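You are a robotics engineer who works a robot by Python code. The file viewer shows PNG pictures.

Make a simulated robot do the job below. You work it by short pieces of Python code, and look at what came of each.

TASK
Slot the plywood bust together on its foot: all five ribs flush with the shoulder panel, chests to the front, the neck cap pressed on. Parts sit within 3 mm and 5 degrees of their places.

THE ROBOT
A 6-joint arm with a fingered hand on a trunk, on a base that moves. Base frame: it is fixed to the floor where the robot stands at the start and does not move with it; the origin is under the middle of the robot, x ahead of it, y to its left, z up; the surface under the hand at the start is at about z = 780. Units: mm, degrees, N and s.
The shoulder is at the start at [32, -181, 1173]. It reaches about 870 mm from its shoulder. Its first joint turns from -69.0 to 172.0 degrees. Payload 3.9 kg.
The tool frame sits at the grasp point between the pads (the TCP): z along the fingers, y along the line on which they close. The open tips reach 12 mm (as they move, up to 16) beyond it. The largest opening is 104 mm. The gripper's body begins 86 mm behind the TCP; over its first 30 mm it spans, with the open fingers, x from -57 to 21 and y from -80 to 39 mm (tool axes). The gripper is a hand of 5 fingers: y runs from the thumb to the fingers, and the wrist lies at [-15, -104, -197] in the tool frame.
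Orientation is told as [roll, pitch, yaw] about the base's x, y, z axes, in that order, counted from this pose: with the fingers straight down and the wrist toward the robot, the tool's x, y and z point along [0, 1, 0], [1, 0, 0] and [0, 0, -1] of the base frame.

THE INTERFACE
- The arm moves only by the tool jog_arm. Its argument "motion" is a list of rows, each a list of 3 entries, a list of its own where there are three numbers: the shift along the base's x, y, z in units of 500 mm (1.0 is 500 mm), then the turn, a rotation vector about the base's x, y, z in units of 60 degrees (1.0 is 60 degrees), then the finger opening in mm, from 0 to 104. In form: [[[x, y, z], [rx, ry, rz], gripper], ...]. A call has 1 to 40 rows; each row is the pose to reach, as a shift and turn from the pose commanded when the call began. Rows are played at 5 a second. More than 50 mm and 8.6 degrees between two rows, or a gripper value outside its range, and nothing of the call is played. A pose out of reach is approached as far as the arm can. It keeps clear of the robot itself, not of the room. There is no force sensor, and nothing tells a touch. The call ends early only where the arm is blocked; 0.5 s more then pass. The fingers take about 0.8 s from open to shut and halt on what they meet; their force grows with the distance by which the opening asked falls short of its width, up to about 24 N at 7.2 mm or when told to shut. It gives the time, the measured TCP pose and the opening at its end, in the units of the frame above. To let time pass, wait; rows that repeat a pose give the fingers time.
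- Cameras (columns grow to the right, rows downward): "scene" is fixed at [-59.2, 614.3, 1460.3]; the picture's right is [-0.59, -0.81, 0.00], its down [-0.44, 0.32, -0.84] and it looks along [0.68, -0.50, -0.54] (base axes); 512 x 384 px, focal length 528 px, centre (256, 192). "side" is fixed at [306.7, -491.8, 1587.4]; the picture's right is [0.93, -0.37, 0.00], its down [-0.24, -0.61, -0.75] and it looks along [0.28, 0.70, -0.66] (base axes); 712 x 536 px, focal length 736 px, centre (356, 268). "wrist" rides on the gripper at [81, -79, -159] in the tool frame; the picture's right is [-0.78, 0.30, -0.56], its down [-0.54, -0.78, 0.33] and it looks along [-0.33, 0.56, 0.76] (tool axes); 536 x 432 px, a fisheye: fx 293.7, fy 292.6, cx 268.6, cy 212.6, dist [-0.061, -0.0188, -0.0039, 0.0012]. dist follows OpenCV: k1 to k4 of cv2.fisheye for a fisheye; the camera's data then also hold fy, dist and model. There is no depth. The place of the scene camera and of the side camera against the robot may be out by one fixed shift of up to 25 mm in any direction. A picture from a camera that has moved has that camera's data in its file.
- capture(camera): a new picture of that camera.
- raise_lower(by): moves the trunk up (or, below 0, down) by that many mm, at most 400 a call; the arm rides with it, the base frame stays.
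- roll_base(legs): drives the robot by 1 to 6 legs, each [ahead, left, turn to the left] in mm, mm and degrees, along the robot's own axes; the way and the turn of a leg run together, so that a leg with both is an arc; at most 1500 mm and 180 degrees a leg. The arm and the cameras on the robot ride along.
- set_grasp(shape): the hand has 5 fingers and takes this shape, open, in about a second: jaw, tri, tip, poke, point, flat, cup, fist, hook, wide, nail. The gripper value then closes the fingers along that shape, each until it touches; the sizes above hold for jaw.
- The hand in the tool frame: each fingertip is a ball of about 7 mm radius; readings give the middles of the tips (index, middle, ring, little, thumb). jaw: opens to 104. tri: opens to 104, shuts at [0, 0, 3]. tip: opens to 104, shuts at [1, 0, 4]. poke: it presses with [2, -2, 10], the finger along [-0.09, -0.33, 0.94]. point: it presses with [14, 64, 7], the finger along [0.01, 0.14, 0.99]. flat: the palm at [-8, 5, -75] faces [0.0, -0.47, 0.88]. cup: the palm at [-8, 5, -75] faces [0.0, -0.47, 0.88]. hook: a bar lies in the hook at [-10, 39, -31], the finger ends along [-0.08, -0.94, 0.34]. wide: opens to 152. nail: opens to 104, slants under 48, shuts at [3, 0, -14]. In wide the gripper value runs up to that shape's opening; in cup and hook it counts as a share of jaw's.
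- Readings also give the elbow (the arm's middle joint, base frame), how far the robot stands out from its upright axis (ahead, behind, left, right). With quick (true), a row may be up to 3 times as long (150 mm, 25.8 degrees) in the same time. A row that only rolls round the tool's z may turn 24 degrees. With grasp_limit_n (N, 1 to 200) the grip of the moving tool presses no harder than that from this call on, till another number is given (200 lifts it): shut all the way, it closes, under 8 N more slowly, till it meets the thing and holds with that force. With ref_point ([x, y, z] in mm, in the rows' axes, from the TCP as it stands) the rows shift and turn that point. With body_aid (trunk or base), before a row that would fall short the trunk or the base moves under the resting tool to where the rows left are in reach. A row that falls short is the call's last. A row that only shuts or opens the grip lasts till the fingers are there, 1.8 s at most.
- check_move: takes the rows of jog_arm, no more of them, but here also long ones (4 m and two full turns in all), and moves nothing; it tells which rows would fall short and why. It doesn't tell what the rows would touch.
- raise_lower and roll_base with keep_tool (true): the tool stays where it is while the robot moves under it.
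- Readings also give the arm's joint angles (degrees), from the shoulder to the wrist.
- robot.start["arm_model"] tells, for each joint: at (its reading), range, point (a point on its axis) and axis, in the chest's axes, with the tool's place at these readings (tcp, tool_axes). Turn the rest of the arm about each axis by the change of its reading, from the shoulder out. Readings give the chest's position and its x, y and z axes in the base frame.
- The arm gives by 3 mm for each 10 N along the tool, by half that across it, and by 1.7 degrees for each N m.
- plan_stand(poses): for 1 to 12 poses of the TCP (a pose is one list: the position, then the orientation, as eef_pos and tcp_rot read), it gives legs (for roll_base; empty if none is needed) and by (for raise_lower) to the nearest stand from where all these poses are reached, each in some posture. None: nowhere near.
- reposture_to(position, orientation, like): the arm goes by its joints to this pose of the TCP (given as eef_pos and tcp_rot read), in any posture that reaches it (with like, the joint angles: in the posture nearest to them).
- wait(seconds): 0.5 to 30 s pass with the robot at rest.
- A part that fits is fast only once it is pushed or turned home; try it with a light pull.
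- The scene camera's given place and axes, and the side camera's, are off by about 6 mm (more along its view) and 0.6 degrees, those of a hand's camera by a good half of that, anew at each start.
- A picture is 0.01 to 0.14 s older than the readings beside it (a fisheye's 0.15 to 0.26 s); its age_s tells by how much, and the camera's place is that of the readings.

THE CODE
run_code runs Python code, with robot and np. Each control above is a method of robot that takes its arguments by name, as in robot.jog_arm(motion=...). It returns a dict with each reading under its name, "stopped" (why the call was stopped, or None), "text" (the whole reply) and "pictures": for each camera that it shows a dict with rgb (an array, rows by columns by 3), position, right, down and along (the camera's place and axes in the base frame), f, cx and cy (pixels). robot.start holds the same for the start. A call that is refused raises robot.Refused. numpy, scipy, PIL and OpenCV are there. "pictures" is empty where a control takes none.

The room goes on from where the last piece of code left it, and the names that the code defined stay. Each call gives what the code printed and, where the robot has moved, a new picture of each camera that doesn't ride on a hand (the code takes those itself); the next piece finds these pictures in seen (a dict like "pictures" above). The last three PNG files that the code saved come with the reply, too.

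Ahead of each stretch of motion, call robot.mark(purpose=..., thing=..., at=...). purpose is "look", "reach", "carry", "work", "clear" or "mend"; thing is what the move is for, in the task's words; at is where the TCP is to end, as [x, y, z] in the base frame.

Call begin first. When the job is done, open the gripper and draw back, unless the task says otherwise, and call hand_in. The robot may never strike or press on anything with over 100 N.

Request:
begin()

```text
The code runs in /workdir/runs/start0.
time: 0.0
eef_pos: [601.7, -270.3, 1065.7]
tcp_rot: [0.1, 0.1, 0.0]
finger_gap: 103.4
shape: jaw
fingertips: [[6.1, 57.8, 2.8], [-11.1, 58.9, 3.9], [-28.0, 58.9, -0.6], [-43.3, 56.6, -20.1], [0.1, -58.2, 2.2]]
joint angles: [60.9, 6.8, 0.0, 94.9, 7.0, -113.9, 0.6]
elbow: [322.3, -220.0, 1013.8]
trunk travel left (down, up): [-280.0, 178.0]
robot x, y, heading: [1.7, -2.5, 0.2]
stands out: [678.0, 285.0, 284.0, 333.0]
chest position: [-5.4, -2.6, 1174.8]
chest axes: [[0.9963, 0.0002, -0.0861], [0.0, 1.0, 0.0023], [0.0861, -0.0023, 0.9963]]
at 0 s; pictures: scene, side
```

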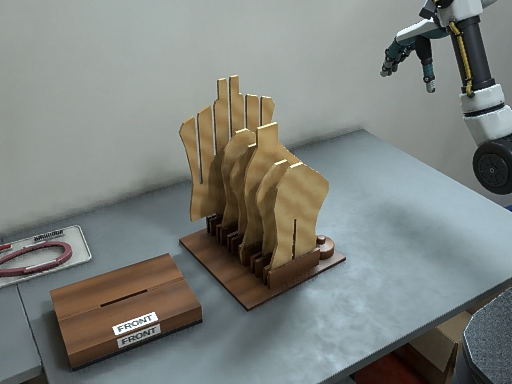

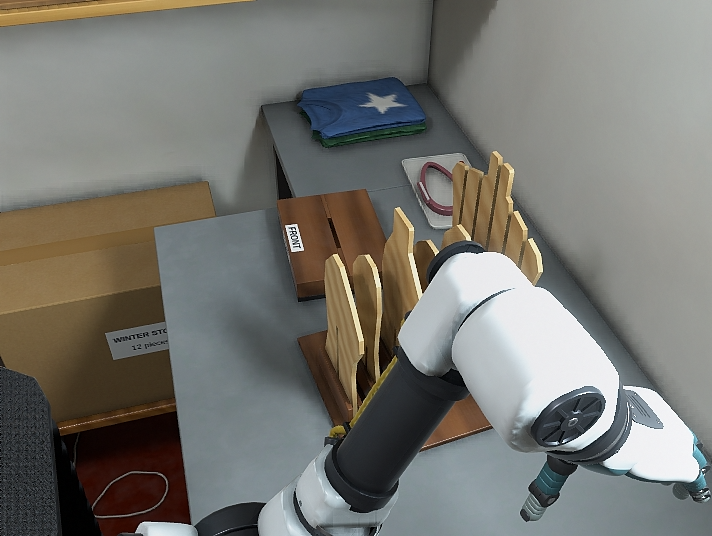

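```python
from PIL import Image
import cv2, os
print(robot.start.keys())
print(robot.start['arm_model'])
for k,v in robot.start['pictures'].items():
    print(k,{a:b for a,b in v.items() if a!='rgb'})
S0=robot.start['pictures']
def crop(p,box,s,name):
    im=Image.fromarray(p['rgb'] if isinstance(p,dict) else p).crop(box)
    im=im.resize((int(im.width*s),int(im.height*s)),Image.BICUBIC); im.save(name)
crop(S0['scene'],(160,60,360,320),5,'a.png')
crop(S0['side'],(260,130,560,460),4,'b.png')
w=robot.capture(camera='wrist')
print(w['text'])
W0=w['pictures']['wrist']
print({a:b for a,b in W0.items() if a!='rgb'})
crop(W0,(0,0,536,432),2,'c.png')
```

```text
dict_keys(['stopped', 'text', 'time', 'eef_pos', 'tcp_rot', 'finger_gap', 'shape', 'fingertips', 'joint angles', 'elbow', 'trunk travel left (down, up)', 'robot x, y, heading', 'stands out', 'chest position', 'chest axes', 'pictures', 'arm_model'])
{'at': [60.92, 6.84, 0.0, 94.92, 7.0, -113.91, 0.63], 'range': [[-66.0, 170.0], [-23.0, 147.0], [0.0, 0.0], [2.0, 144.0], [-164.0, 164.0], [-115.0, 115.0], [-172.0, 172.0]], 'point': [[37.3, -108.9, 1.2], [37.2, -178.6, 1.3], [123.5, -190.5, -46.4], [339.2, -218.4, -131.5], [405.9, -220.7, -55.0], [490.3, -280.0, 133.7], [527.1, -280.1, 92.9]], 'axis': [[-0.0002, -1.0, 0.0023], [-0.4841, -0.0019, -0.875], [0.0, 0.0, 0.0], [-0.1043, -0.9927, 0.0599], [0.4078, 0.0122, 0.913], [0.007, -0.9999, 0.0103], [0.6694, -0.0029, -0.7429]], 'slides': [False, False, False, False, False, False, False], 'tcp': [611.6, -265.7, -53.7], 'tool_axes': [[0.0011, 1.0, -0.0029], [0.9962, -0.0009, 0.0875], [0.0875, -0.003, -0.9962]]}
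scene {'position': array([ -59.2,  614.3, 1460.3]), 'right': array([-0.5914, -0.8064,  0.    ]), 'down': array([-0.4362,  0.3199, -0.8411]), 'along': array([ 0.6782, -0.4974, -0.5409]), 'f': 527.5, 'cx': 256.0, 'cy': 192.0, 'age_s': 0.043}
wrist {'position': array([ 525. , -190.5, 1223.9]), 'right': array([ 0.2956, -0.778 ,  0.5543]), 'down': array([-0.7774, -0.5331, -0.3338]), 'along': array([ 0.5552, -0.3323, -0.7625]), 'f': 293.7, 'cx': 268.6, 'cy': 212.6, 'fy': 292.6, 'dist': array([-0.061 , -0.0188, -0.0039,  0.0012]), 'model': 'fisheye', 'age_s': 0.21}
side {'position': array([ 306.7, -491.8, 1587.4]), 'right': array([ 0.9302, -0.3671,  0.    ]), 'down': array([-0.2423, -0.6139, -0.7513]), 'along': array([ 0.2758,  0.6989, -0.6599]), 'f': 736.3, 'cx': 356.0, 'cy': 268.0, 'age_s': 0.036}
taken
{'position': array([ 525. , -190.5, 1223.9]), 'right': array([ 0.2956, -0.778 ,  0.5543]), 'down': array([-0.7774, -0.5331, -0.3338]), 'along': array([ 0.5552, -0.3323, -0.7625]), 'f': 293.7, 'cx': 268.6, 'cy': 212.6, 'fy': 292.6, 'dist': array([-0.061 , -0.0188, -0.0039,  0.0012]), 'model': 'fisheye', 'age_s': 0.21}
at 0 s; pictures: a.png, b.png, c.png
```

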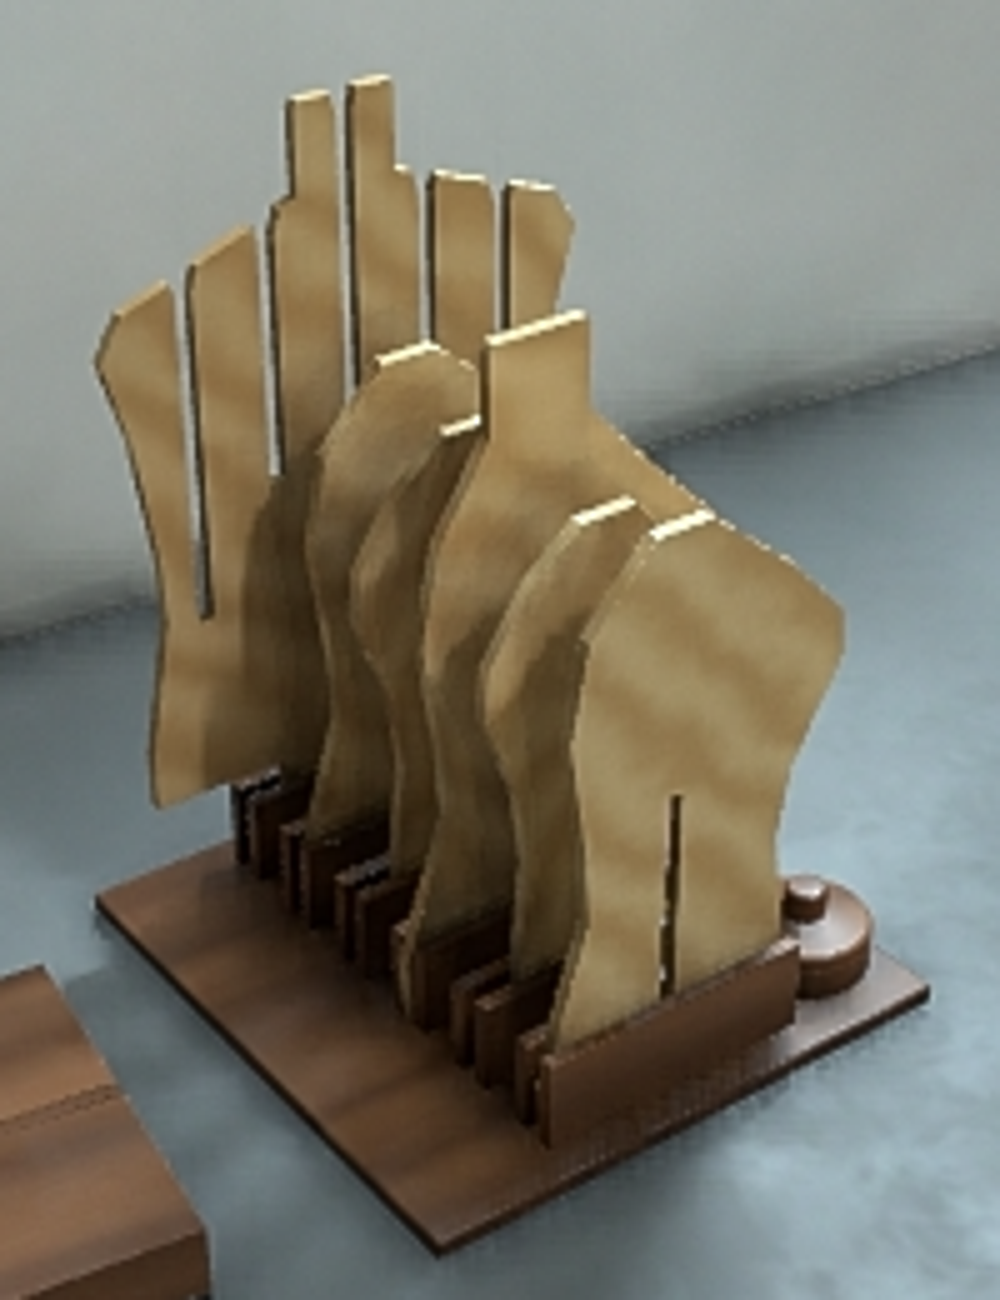

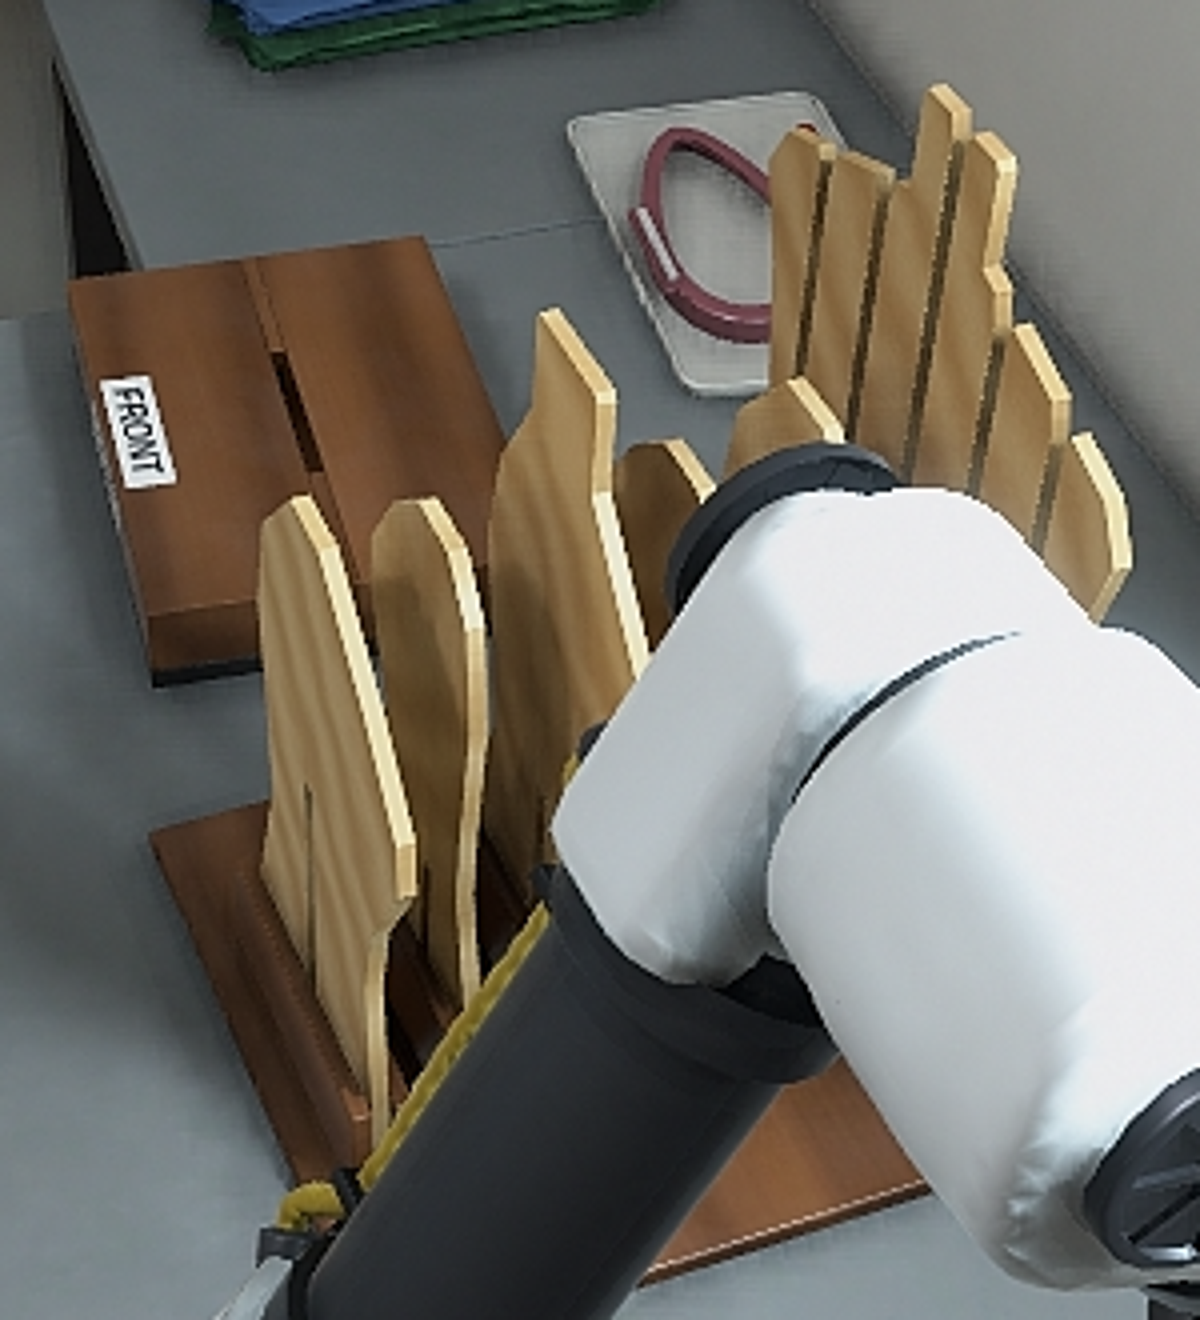

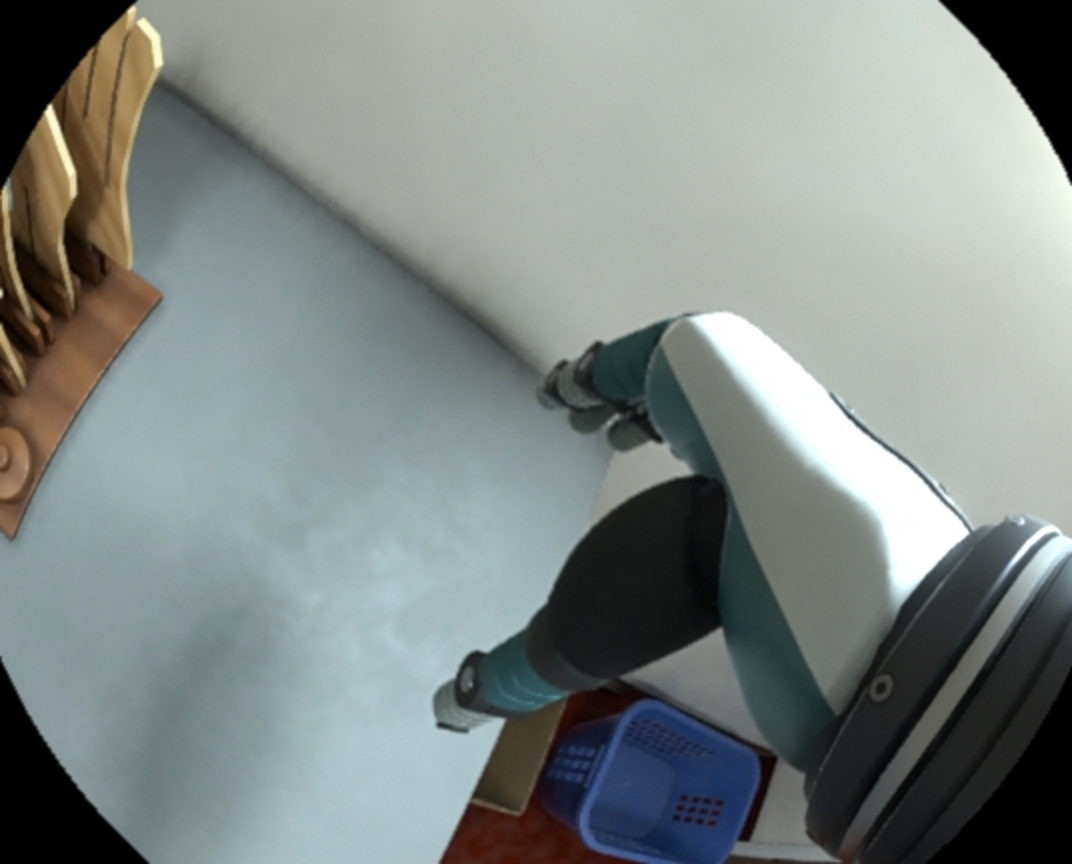

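```python
from scipy.spatial.transform import Rotation as Rot
from scipy.optimize import least_squares
from PIL import ImageDraw
np.set_printoptions(precision=1,suppress=True,linewidth=160)
def camR(p): return np.array([p['right'],p['down'],p['along']],float)
def proj(p,X):
    X=np.atleast_2d(np.array(X,float)); c=(X-p['position'])@camR(p).T
    if p.get('model')=='fisheye':
        r=np.hypot(c[:,0],c[:,1]); th=np.arctan2(r,c[:,2]); k=p['dist']
        td=th*(1+k[0]*th**2+k[1]*th**4+k[2]*th**6+k[3]*th**8)
        s=td/np.maximum(r,1e-9)
        return np.c_[p['cx']+p['f']*c[:,0]*s,p['cy']+p['fy']*c[:,1]*s]
    return np.c_[p['cx']+p['f']*c[:,0]/c[:,2],p['cy']+p['f']*c[:,1]/c[:,2]]
def ray(p,uv):
    u,v=uv
    if p.get('model')=='fisheye':
        a=(u-p['cx'])/p['f']; b=(v-p['cy'])/p['fy']; td=np.hypot(a,b); k=p['dist']; th=td
        for _ in range(30):
            f=th*(1+k[0]*th**2+k[1]*th**4+k[2]*th**6+k[3]*th**8)-td
            d=1+3*k[0]*th**2+5*k[1]*th**4+7*k[2]*th**6+9*k[3]*th**8
            th-=f/d
        c=np.array([a/max(td,1e-9)*np.sin(th),b/max(td,1e-9)*np.sin(th),np.cos(th)])
    else:
        c=np.array([(u-p['cx'])/p['f'],(v-p['cy'])/p['f'],1])
    d=c@camR(p); return d/np.linalg.norm(d)
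def onplane(p,uv,val,ax=2):
    d=ray(p,uv); t=(val-p['position'][ax])/d[ax]; return p['position']+t*d
def tri(obs):
    A=np.zeros((3,3));b=np.zeros(3)
    for p,uv in obs:
        d=ray(p,uv);M=np.eye(3)-np.outer(d,d);A+=M;b+=M@p['position']
    X=np.linalg.solve(A,b)
    return X,[proj(p,X)[0]-uv for p,uv in obs]
def gcrop(p,box,s,name,step=10,pts=None,lines=None,gam=1.0):
    a=p['rgb'] if isinstance(p,dict) else p
    if gam!=1.0: a=(255*(a/255.)**gam).astype(np.uint8)
    im=Image.fromarray(a).crop(box)
    im=im.resize((int(im.width*s),int(im.height*s)),Image.BICUBIC)
    d=ImageDraw.Draw(im)
    # coordinates: continuous pixel coordinates, pixel i covers [i,i+1]
    if step:
        for x in range((box[0]//step+1)*step,box[2],step):
            X=(x-box[0])*s; d.line([(X,0),(X,8)],fill=(255,255,0)); d.text((X+2,8),str(x),fill=(255,255,0))
            for y in range((box[1]//step+1)*step,box[3],step):
                Y=(y-box[1])*s; d.ellipse([X-1,Y-1,X+1,Y+1],fill=(0,255,255))
        for y in range((box[1]//step+1)*step,box[3],step):
            Y=(y-box[1])*s; d.line([(0,Y),(8,Y)],fill=(255,255,0)); d.text((10,Y-5),str(y),fill=(255,255,0))
    if pts is not None:
        for u,v in pts:
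            X=(u-box[0])*s;Y=(v-box[1])*s; d.ellipse([X-3,Y-3,X+3,Y+3],outline=(255,0,0))
    if lines is not None:
        for L in lines:
            d.line([((u-box[0])*s,(v-box[1])*s) for u,v in L],fill=(255,0,0))
    im.save(name)
gcrop(S0['scene'],(40,240,220,380),7,'a.png',gam=0.7)
gcrop(S0['side'],(265,175,405,315),8,'b.png',gam=0.7)
gcrop(S0['scene'],(170,65,300,185),9,'c.png')
```

```text
at 0 s; pictures: a.png, b.png, c.png
```

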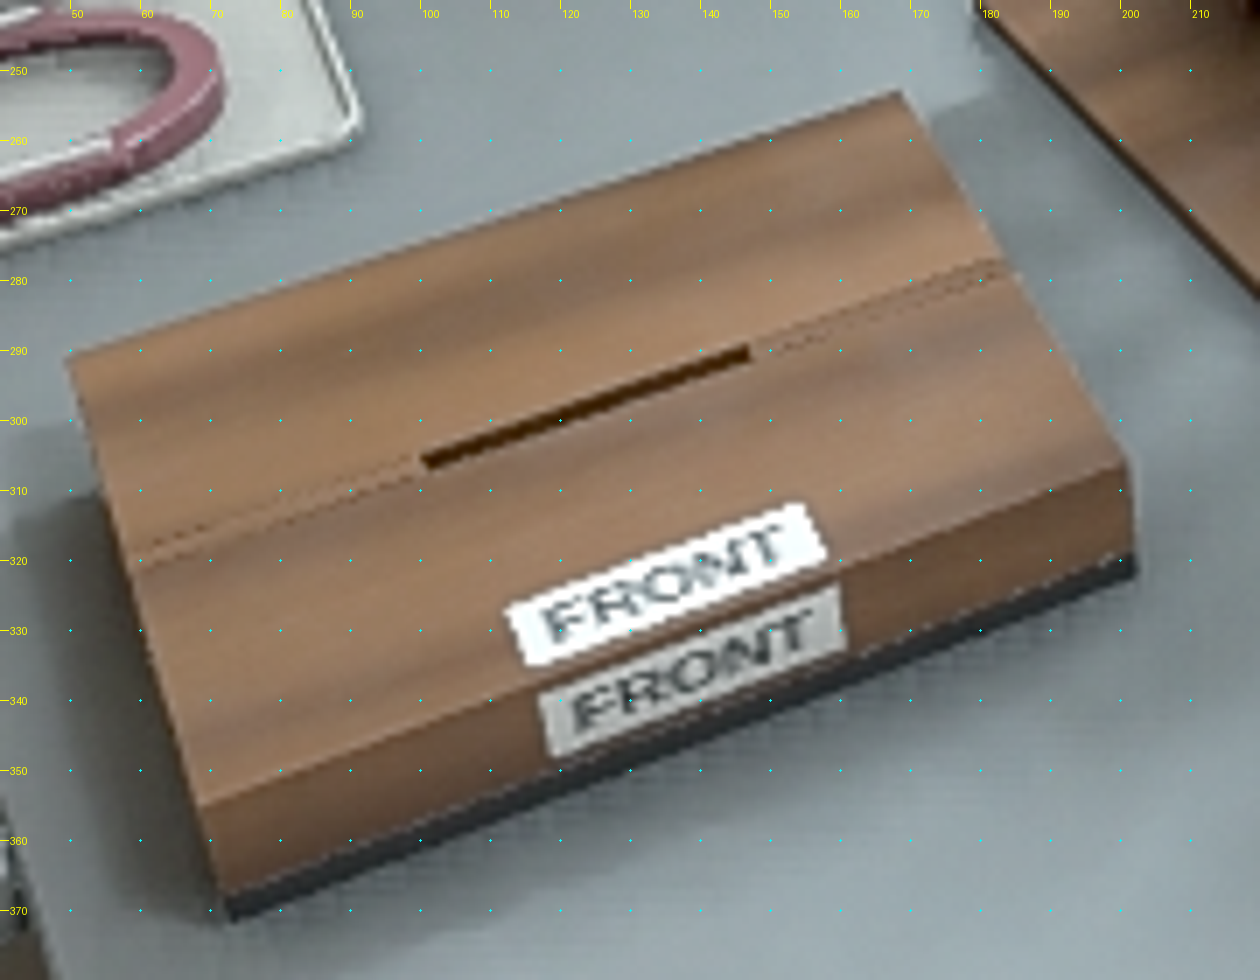

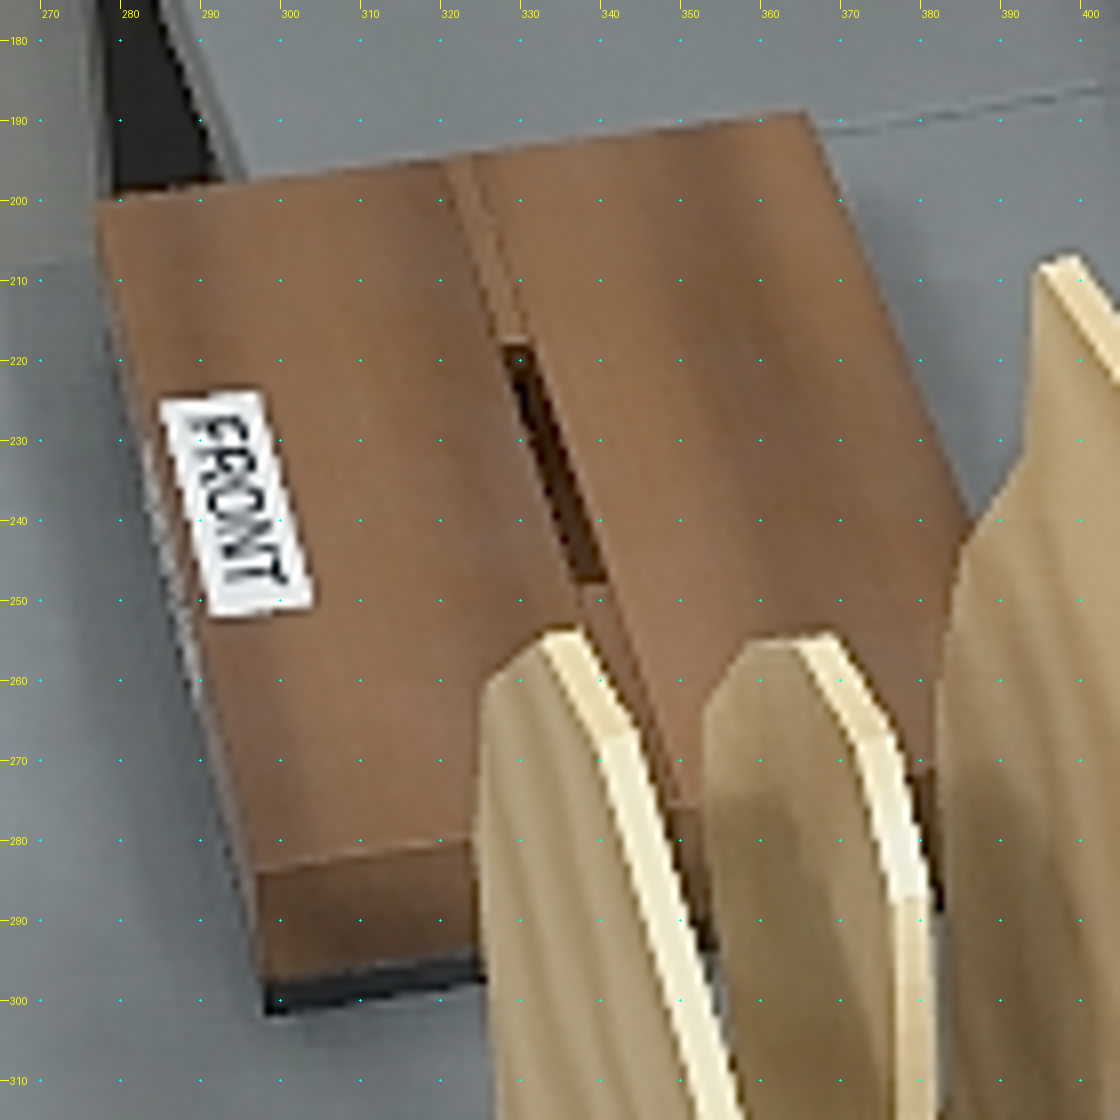

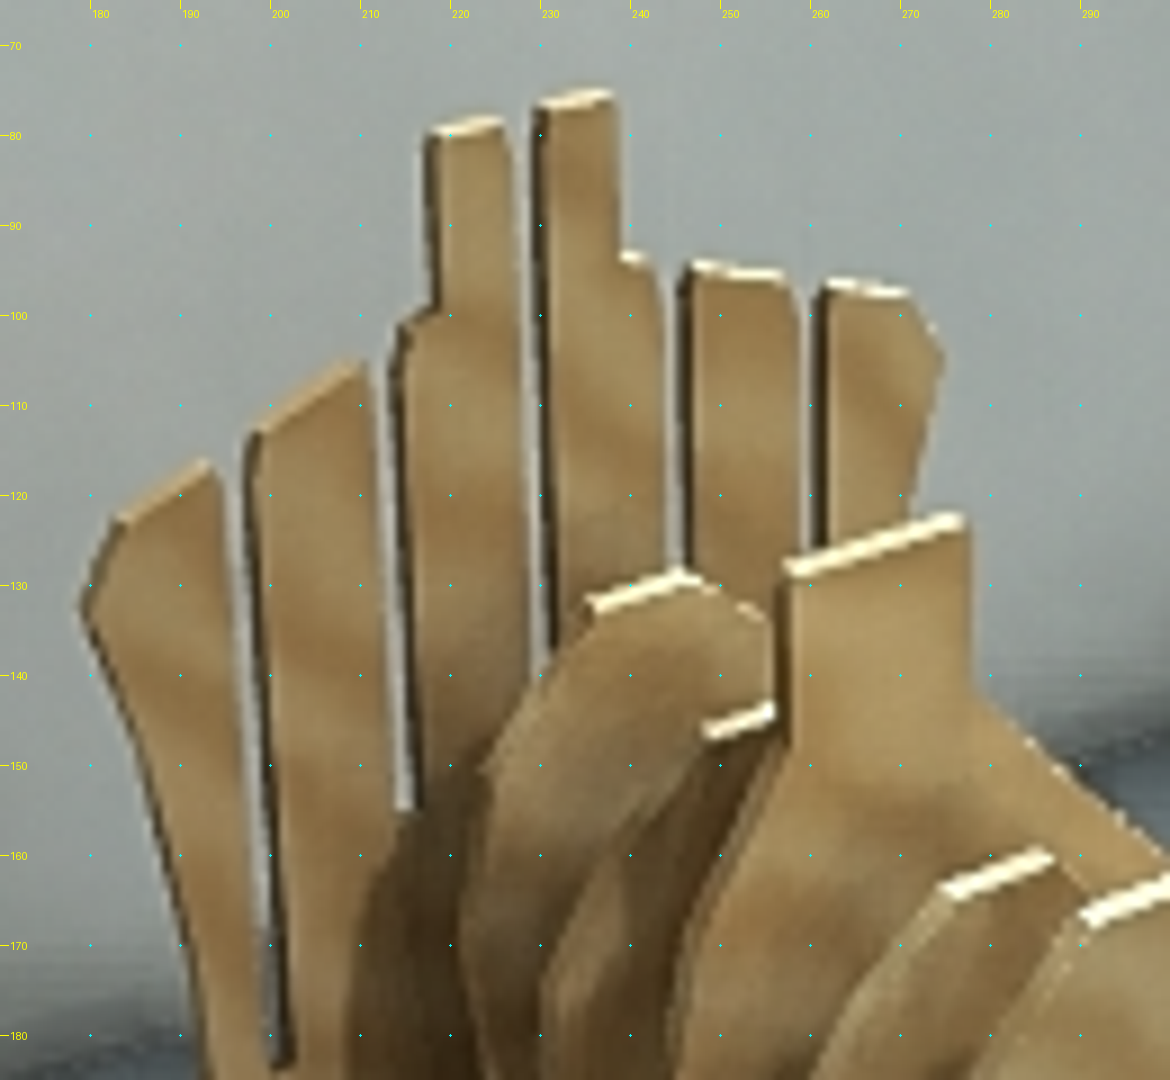

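```python
sc,sd=S0['scene'],S0['side']
def A(x,y): return (40+x/7,240+y/7)
def B(x,y): return (265+x/8,175+y/8)
foot={'FL':(A(198,808),B(96,202)),'BL':(A(66,358),B(806,111)),'FR':(A(1128,458),B(256,873)),'FRb':(A(1137,576),B(266,1017)),
'slotL':(A(424,463),B(516,344)),'slotR':(A(750,352),B(592,583))}
for k,(a,b) in foot.items():
    X,r=tri([(sc,a),(sd,b)]);print(k,X,r)
gcrop(sc,(200,120,350,315),6,'a.png',gam=0.7)
gcrop(sd,(440,140,560,300),8,'b.png')
gcrop(sd,(290,195,480,455),5,'c.png',gam=0.8)
```

```text
FL [554.6 527.6 821.2] [array([-4.3, -4.9]), array([-3.2,  4.6])]
BL [713.5 504.4 819.6] [array([-3.4, -4.1]), array([-2.6,  4.5])]
FR [521.2 310.  822.5] [array([-3.1, -3.2]), array([-3.1,  3.9])]
FRb [520.9 310.6 783.4] [array([-3.3, -3.3]), array([-3.3,  4. ])]
slotL [623.5 446.9 821.2] [array([-3.5, -4. ]), array([-2.9,  4.4])]
slotR [610.6 366.4 821.9] [array([-3.3, -3.7]), array([-3. ,  4.4])]
at 0 s; pictures: a.png, b.png, c.png
```

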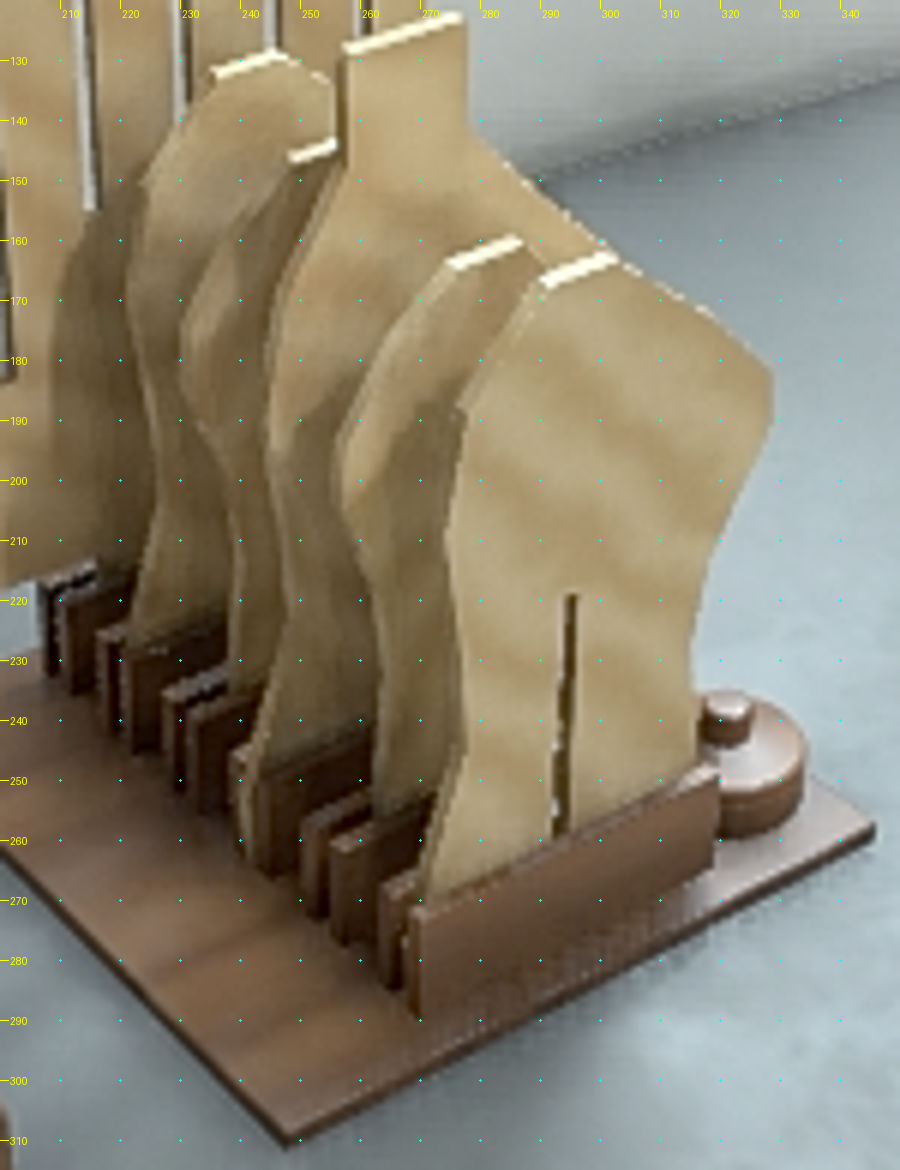

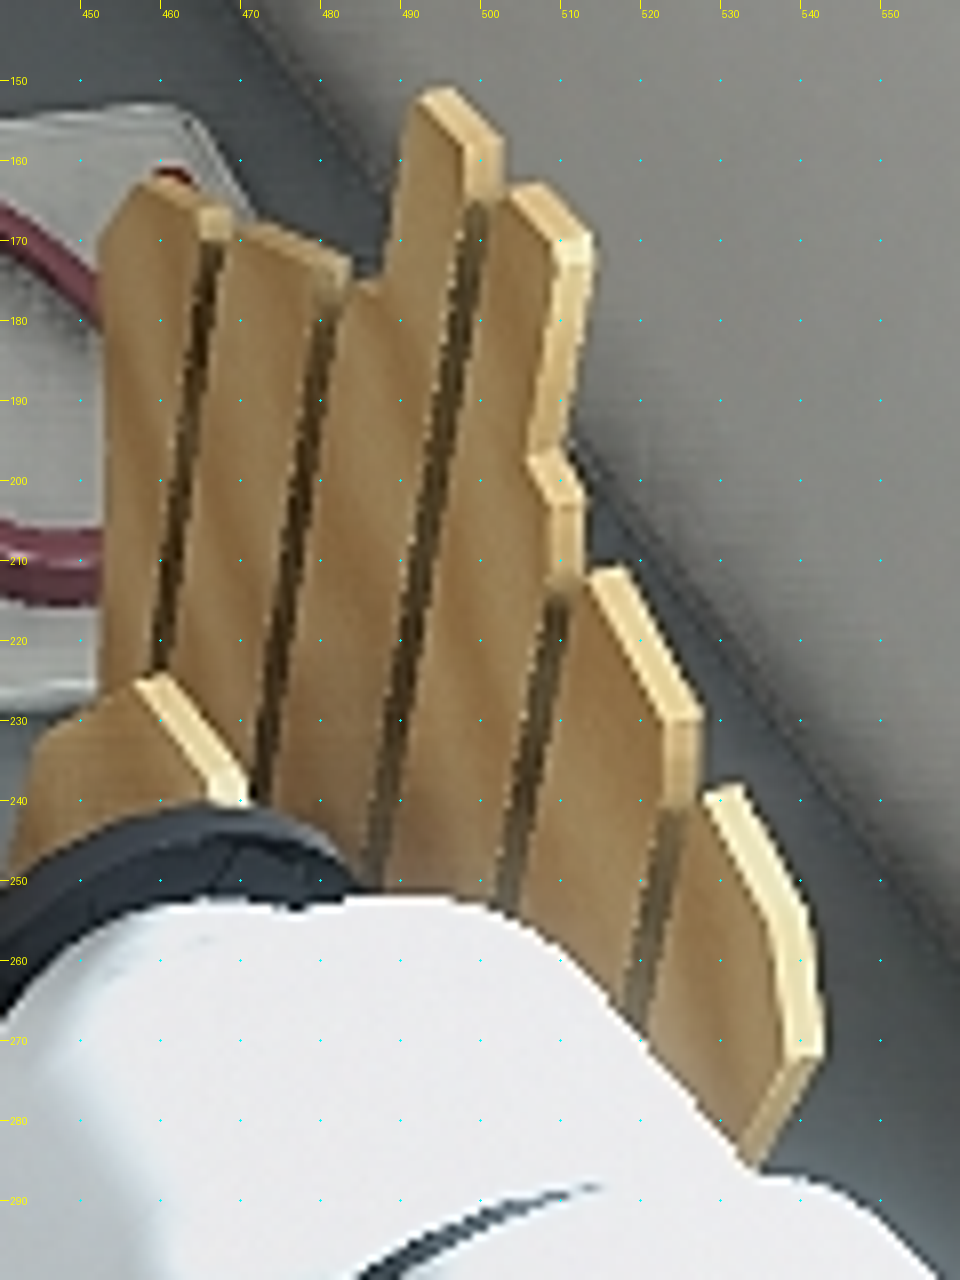

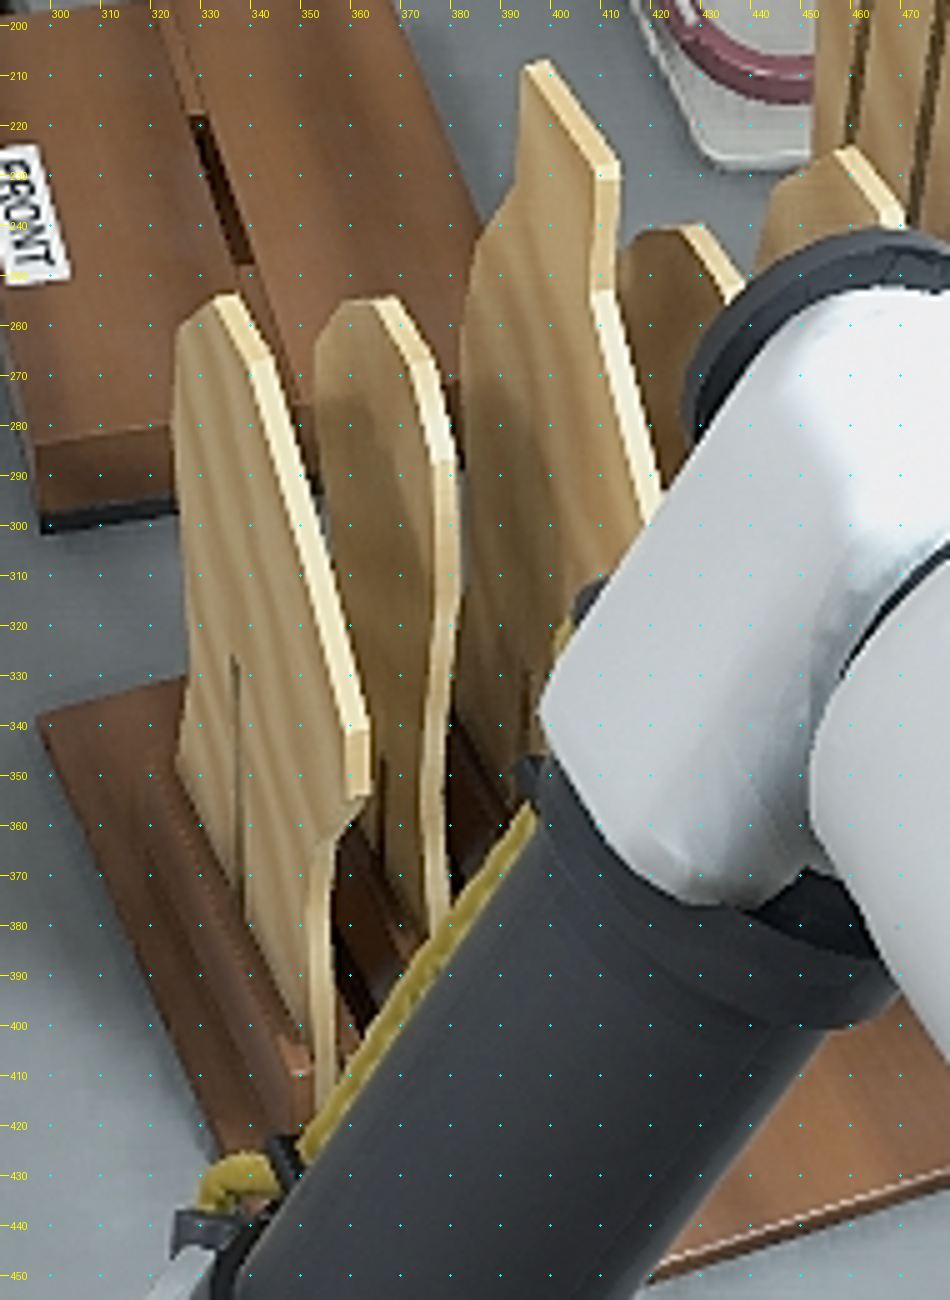

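```python
def C(x,y): return (170+x/9,65+y/9)
def D(x,y): return (440+x/8,140+y/8)
def E(x,y): return (200+x/6,120+y/6)
def F(x,y): return (290+x/5,195+y/5)
P={'neckL':(C(432,132),D(432,90)),'neckR':(C(610,92),D(574,236)),'shL':(C(116,519),D(152,178)),'shR':(C(905,293),D(782,915)),
'r1L':(E(542,283),F(227,295)),'r1R':(E(616,256),F(263,358)),
'r2L':(E(450,266),F(387,298)),'r2R':(E(520,240),F(425,362)),
'r3L':(E(342,52),F(538,62)),'r3R':(E(461,15),F(608,165)),
'r4L':(E(290,158),F(692,225)),
'r5L':(E(214,75),F(846,148)),'r5R':(E(280,53),F(892,213)),
'r1slot':(E(571,594),F(235,655)),
'rackFL':(E(287,1137),F(36,718)),
'r1chest':(E(770,372),F(357,730)),
}
for k,(a,b) in P.items():
    X,r=tri([(sc,a),(sd,b)]);print(k,X,r)
for k,uv in {'rackFR':E(873,820),'rackBL':(179,240),'capknob':E(727,705)}.items():
    print(k,onplane(sc,uv,790),onplane(sc,uv,830))
```

```text
neckL [ 722.4  130.3 1119. ] [array([-1.7, -2.9]), array([-2.2,  4.6])]
neckR [ 720.9   88.3 1119.3] [array([-1.9, -3.2]), array([-2.6,  5.4])]
shL [ 723.6  208.5 1055.4] [array([-2.1, -3.1]), array([-2.3,  4.6])]
shR [ 719.    12.  1056.1] [array([-1.7, -2.5]), array([-2.6,  4.6])]
r1L [ 520.1  125.1 1028.7] [array([-2.8, -3.2]), array([-3.4,  4.9])]
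r1R [ 519.1   99.8 1029.5] [array([-3. , -3.3]), array([-3.8,  5.3])]
r2L [ 560.6  124.9 1015.3] [array([-2.6, -3. ]), array([-3.2,  4.8])]
r2R [ 559.9   99.8 1015.8] [array([-2.6, -3. ]), array([-3.3,  4.8])]
r3L [ 601.7  132.4 1068.9] [array([-2.3, -3.1]), array([-2.8,  4.8])]
r3R [ 600.3   90.6 1069.3] [array([-2.3, -3. ]), array([-3.,  5.])]
r4L [ 640.9  123.1 1015.3] [array([-2.2, -2.8]), array([-2.7,  4.5])]
r5L [ 681.7  122.8 1027.3] [array([-2.2, -3. ]), array([-2.7,  4.8])]
r5R [ 681.3   97.5 1026.9] [array([-1.9, -2.6]), array([-2.5,  4.3])]
r1slot [515.3 113.7 921.4] [array([-2.9, -2.9]), array([-3.6,  4.5])]
rackFL [494.3 233.  788.6] [array([-3.1, -2.9]), array([-3.4,  3.8])]
r1chest [517.4  37.4 969.2] [array([-2.9, -2.8]), array([-3.9,  5. ])]
rackFR [486.6  -5.  790. ] [454.  32. 830.]
rackBL [727.7 233.7 790. ] [680.7 256.4 830. ]
capknob [560.9  -7.9 790. ] [523.9  29.2 830. ]
at 0 s; pictures: none, as the robot has not moved
```

```python
for k,(p,uv,z) in {'tableFL':(sd,(154,227),782),'tableF':(sd,(193,520),782),'tableFsc':(sc,(320,383),782),'tableFR':(sc,(511,283),782),'tableBR':(sc,(362,128),782),'wall':(sc,(0,234),782),'wall2':(sd,(712,415),782),
 'box1':(sd,(62,435),0),'box2':(sd,(172,408),0),'box3':(sd,(208,181),400),'box4':(sd,(0,258),400),'box5':(sd,(0,213),400),'scbox':(sc,(440,375),0)}.items():
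    print(k,onplane(p,uv,z))
AM=robot.start['arm_model']
q_at=np.array(AM['at']);QR=np.array(AM['range']);PT=np.array(AM['point']);AX=np.array(AM['axis'])
T_tcp=np.eye(4);T_tcp[:3,:3]=np.array(AM['tool_axes']).T;T_tcp[:3,3]=AM['tcp']
J=[0,1,3,4,5,6]
def fk(q,all=False):
    R=np.eye(3);t=np.zeros(3);pts=[];axs=[]
    for j in J:
        a=AX[j]/np.linalg.norm(AX[j])
        pts.append(R@PT[j]+t);axs.append(R@a)
        Rj=Rot.from_rotvec(a*np.radians(q[j]-q_at[j])).as_matrix()
        t=t+R@(PT[j]-Rj@PT[j]);R=R@Rj
    p=R@T_tcp[:3,3]+t;Rt=R@T_tcp[:3,:3]
    return (p,Rt,np.array(pts),np.array(axs)) if all else (p,Rt)
R0=np.array([[0,1,0],[1,0,0],[0,0,-1]],float).T
def rpy2R(r): return Rot.from_euler('xyz',r,degrees=True).as_matrix()@R0
def R2rpy(R): return Rot.from_matrix(R@R0.T).as_euler('xyz',degrees=True)
ch_p=np.array(robot.start['chest position']);ch_R=np.array(robot.start['chest axes']).T
p,R=fk(q_at);print(ch_p+ch_R@p,R2rpy(ch_R@R))
print((fk(q_at,True)[2]@ch_R.T)+ch_p)
r=robot.plan_stand(poses=[[721,110,1095,0,0,0],[617,407,1160,0,0,-9],[617,407,1370,0,0,81],[520,110,1010,0,0,0]])
print(r['text'])
```

```text
tableFL [351.1 594.7 782. ]
tableF [295.2   8.9 782. ]
tableFsc [300.6 229.7 782. ]
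tableFR [ 254.3 -208.4  782. ]
tableBR [ 887.2 -464.9  782. ]
wall [979.1 524.4 782. ]
wall2 [980.1 -95.2 782. ]
box1 [ 18.8 858.4   0. ]
box2 [301.3 840.8   0. ]
box3 [ 550.9 1265.5  400. ]
box4 [  -5.2 1125.2  400. ]
box5 [   0.2 1321.9  400. ]
scbox [ 503.  -556.7    0. ]
[ 599.3 -268.1 1068. ] [-0.  -0.1 -0.1]
[[  31.9 -111.5 1172.5]
 [  31.8 -181.2 1172.5]
 [ 321.2 -220.6 1014.1]
 [ 394.3 -223.1 1084.5]
 [ 494.6 -282.8 1265.1]
 [ 527.7 -282.8 1221.3]]
legs: None
by: None
at 0 s; pictures: scene, side
```

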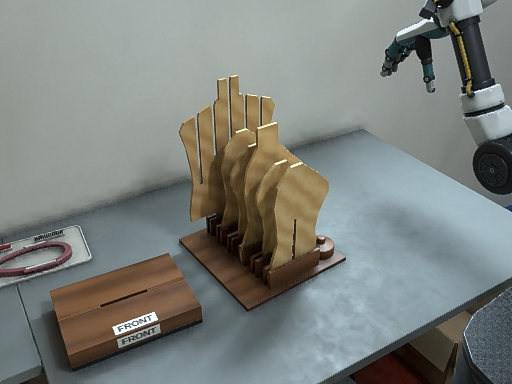

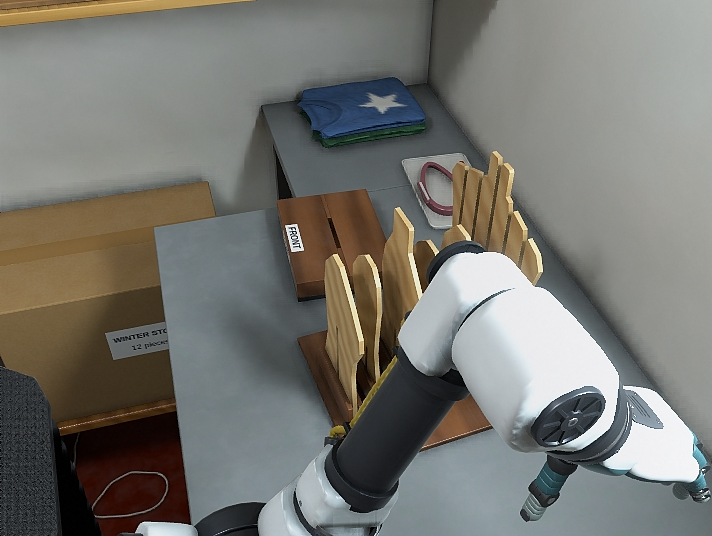

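```python
def rectify(p,O,U,V,ur,vr,s,name=None,gam=0.8,step=20,lines=None):
    us=np.arange(ur[0],ur[1],1/s)+0.5/s;vs=np.arange(vr[1],vr[0],-1/s)-0.5/s
    uu,vv=np.meshgrid(us,vs)
    X=np.array(O,float)+uu[...,None]*np.array(U,float)+vv[...,None]*np.array(V,float)
    uv=proj(p,X.reshape(-1,3)).reshape(uu.shape+(2,)).astype(np.float32)-0.5
    a=cv2.remap(p['rgb'],uv[...,0],uv[...,1],cv2.INTER_CUBIC)
    a=(255*(a/255.)**gam).astype(np.uint8)
    im=Image.fromarray(a);d=ImageDraw.Draw(im)
    if step:
      for u in range(int(np.ceil(ur[0]/step))*step,int(ur[1]),step):
        d.text(((u-ur[0])*s+2,2),str(u),fill=(255,255,0))
        for v in range(int(np.ceil(vr[0]/step))*step,int(vr[1]),step):
            x=(u-ur[0])*s;y=(vr[1]-v)*s;d.ellipse([x-1,y-1,x+1,y+1],fill=(0,255,255))
      for v in range(int(np.ceil(vr[0]/step))*step,int(vr[1]),step): d.text((2,(vr[1]-v)*s-5),str(v),fill=(255,255,0))
    if lines is not None:
        for L in lines: d.line([((u-ur[0])*s,(vr[1]-v)*s) for u,v in L],fill=(255,0,0))
    if name: im.save(name)
    return im
# average several stills to lower the grain
def avgcap(cam,n=6):
    ps=[robot.capture(camera=cam)['pictures'][cam] for _ in range(n)]
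    p=dict(ps[-1]);p['rgb']=np.mean([q['rgb'].astype(float) for q in ps],0).round().astype(np.uint8)
    p['sd']=np.std([q['rgb'].astype(float) for q in ps],0).mean()
    return p
sc=avgcap('scene');sd=avgcap('side');w0=avgcap('wrist');print(sc['sd'],sd['sd'],w0['sd'])
# provisional: take out the mean mismatch between the two fixed cameras
sc1=dict(sc);sc1['cx']=sc['cx']+2.4;sc1['cy']=sc['cy']+3.0
sd1=dict(sd);sd1['cx']=sd['cx']+3.0;sd1['cy']=sd['cy']-4.7
rectify(sc1,(718.5,109.5,0),(-0.023,-1,0),(0,0,1),(-130,130),(770,1140),3.2,'a.png')
rectify(sc1,(516.5,112.5,0),(-0.023,-1,0),(0,0,1),(-130,130),(770,1140),3.2,'b.png')
gcrop(w0,(0,0,110,280),4.5,'c.png')
```

```text
0.6619878396002691 0.6611924556756272 3.765499050572453
at 0 s; pictures: a.png, b.png, c.png
```

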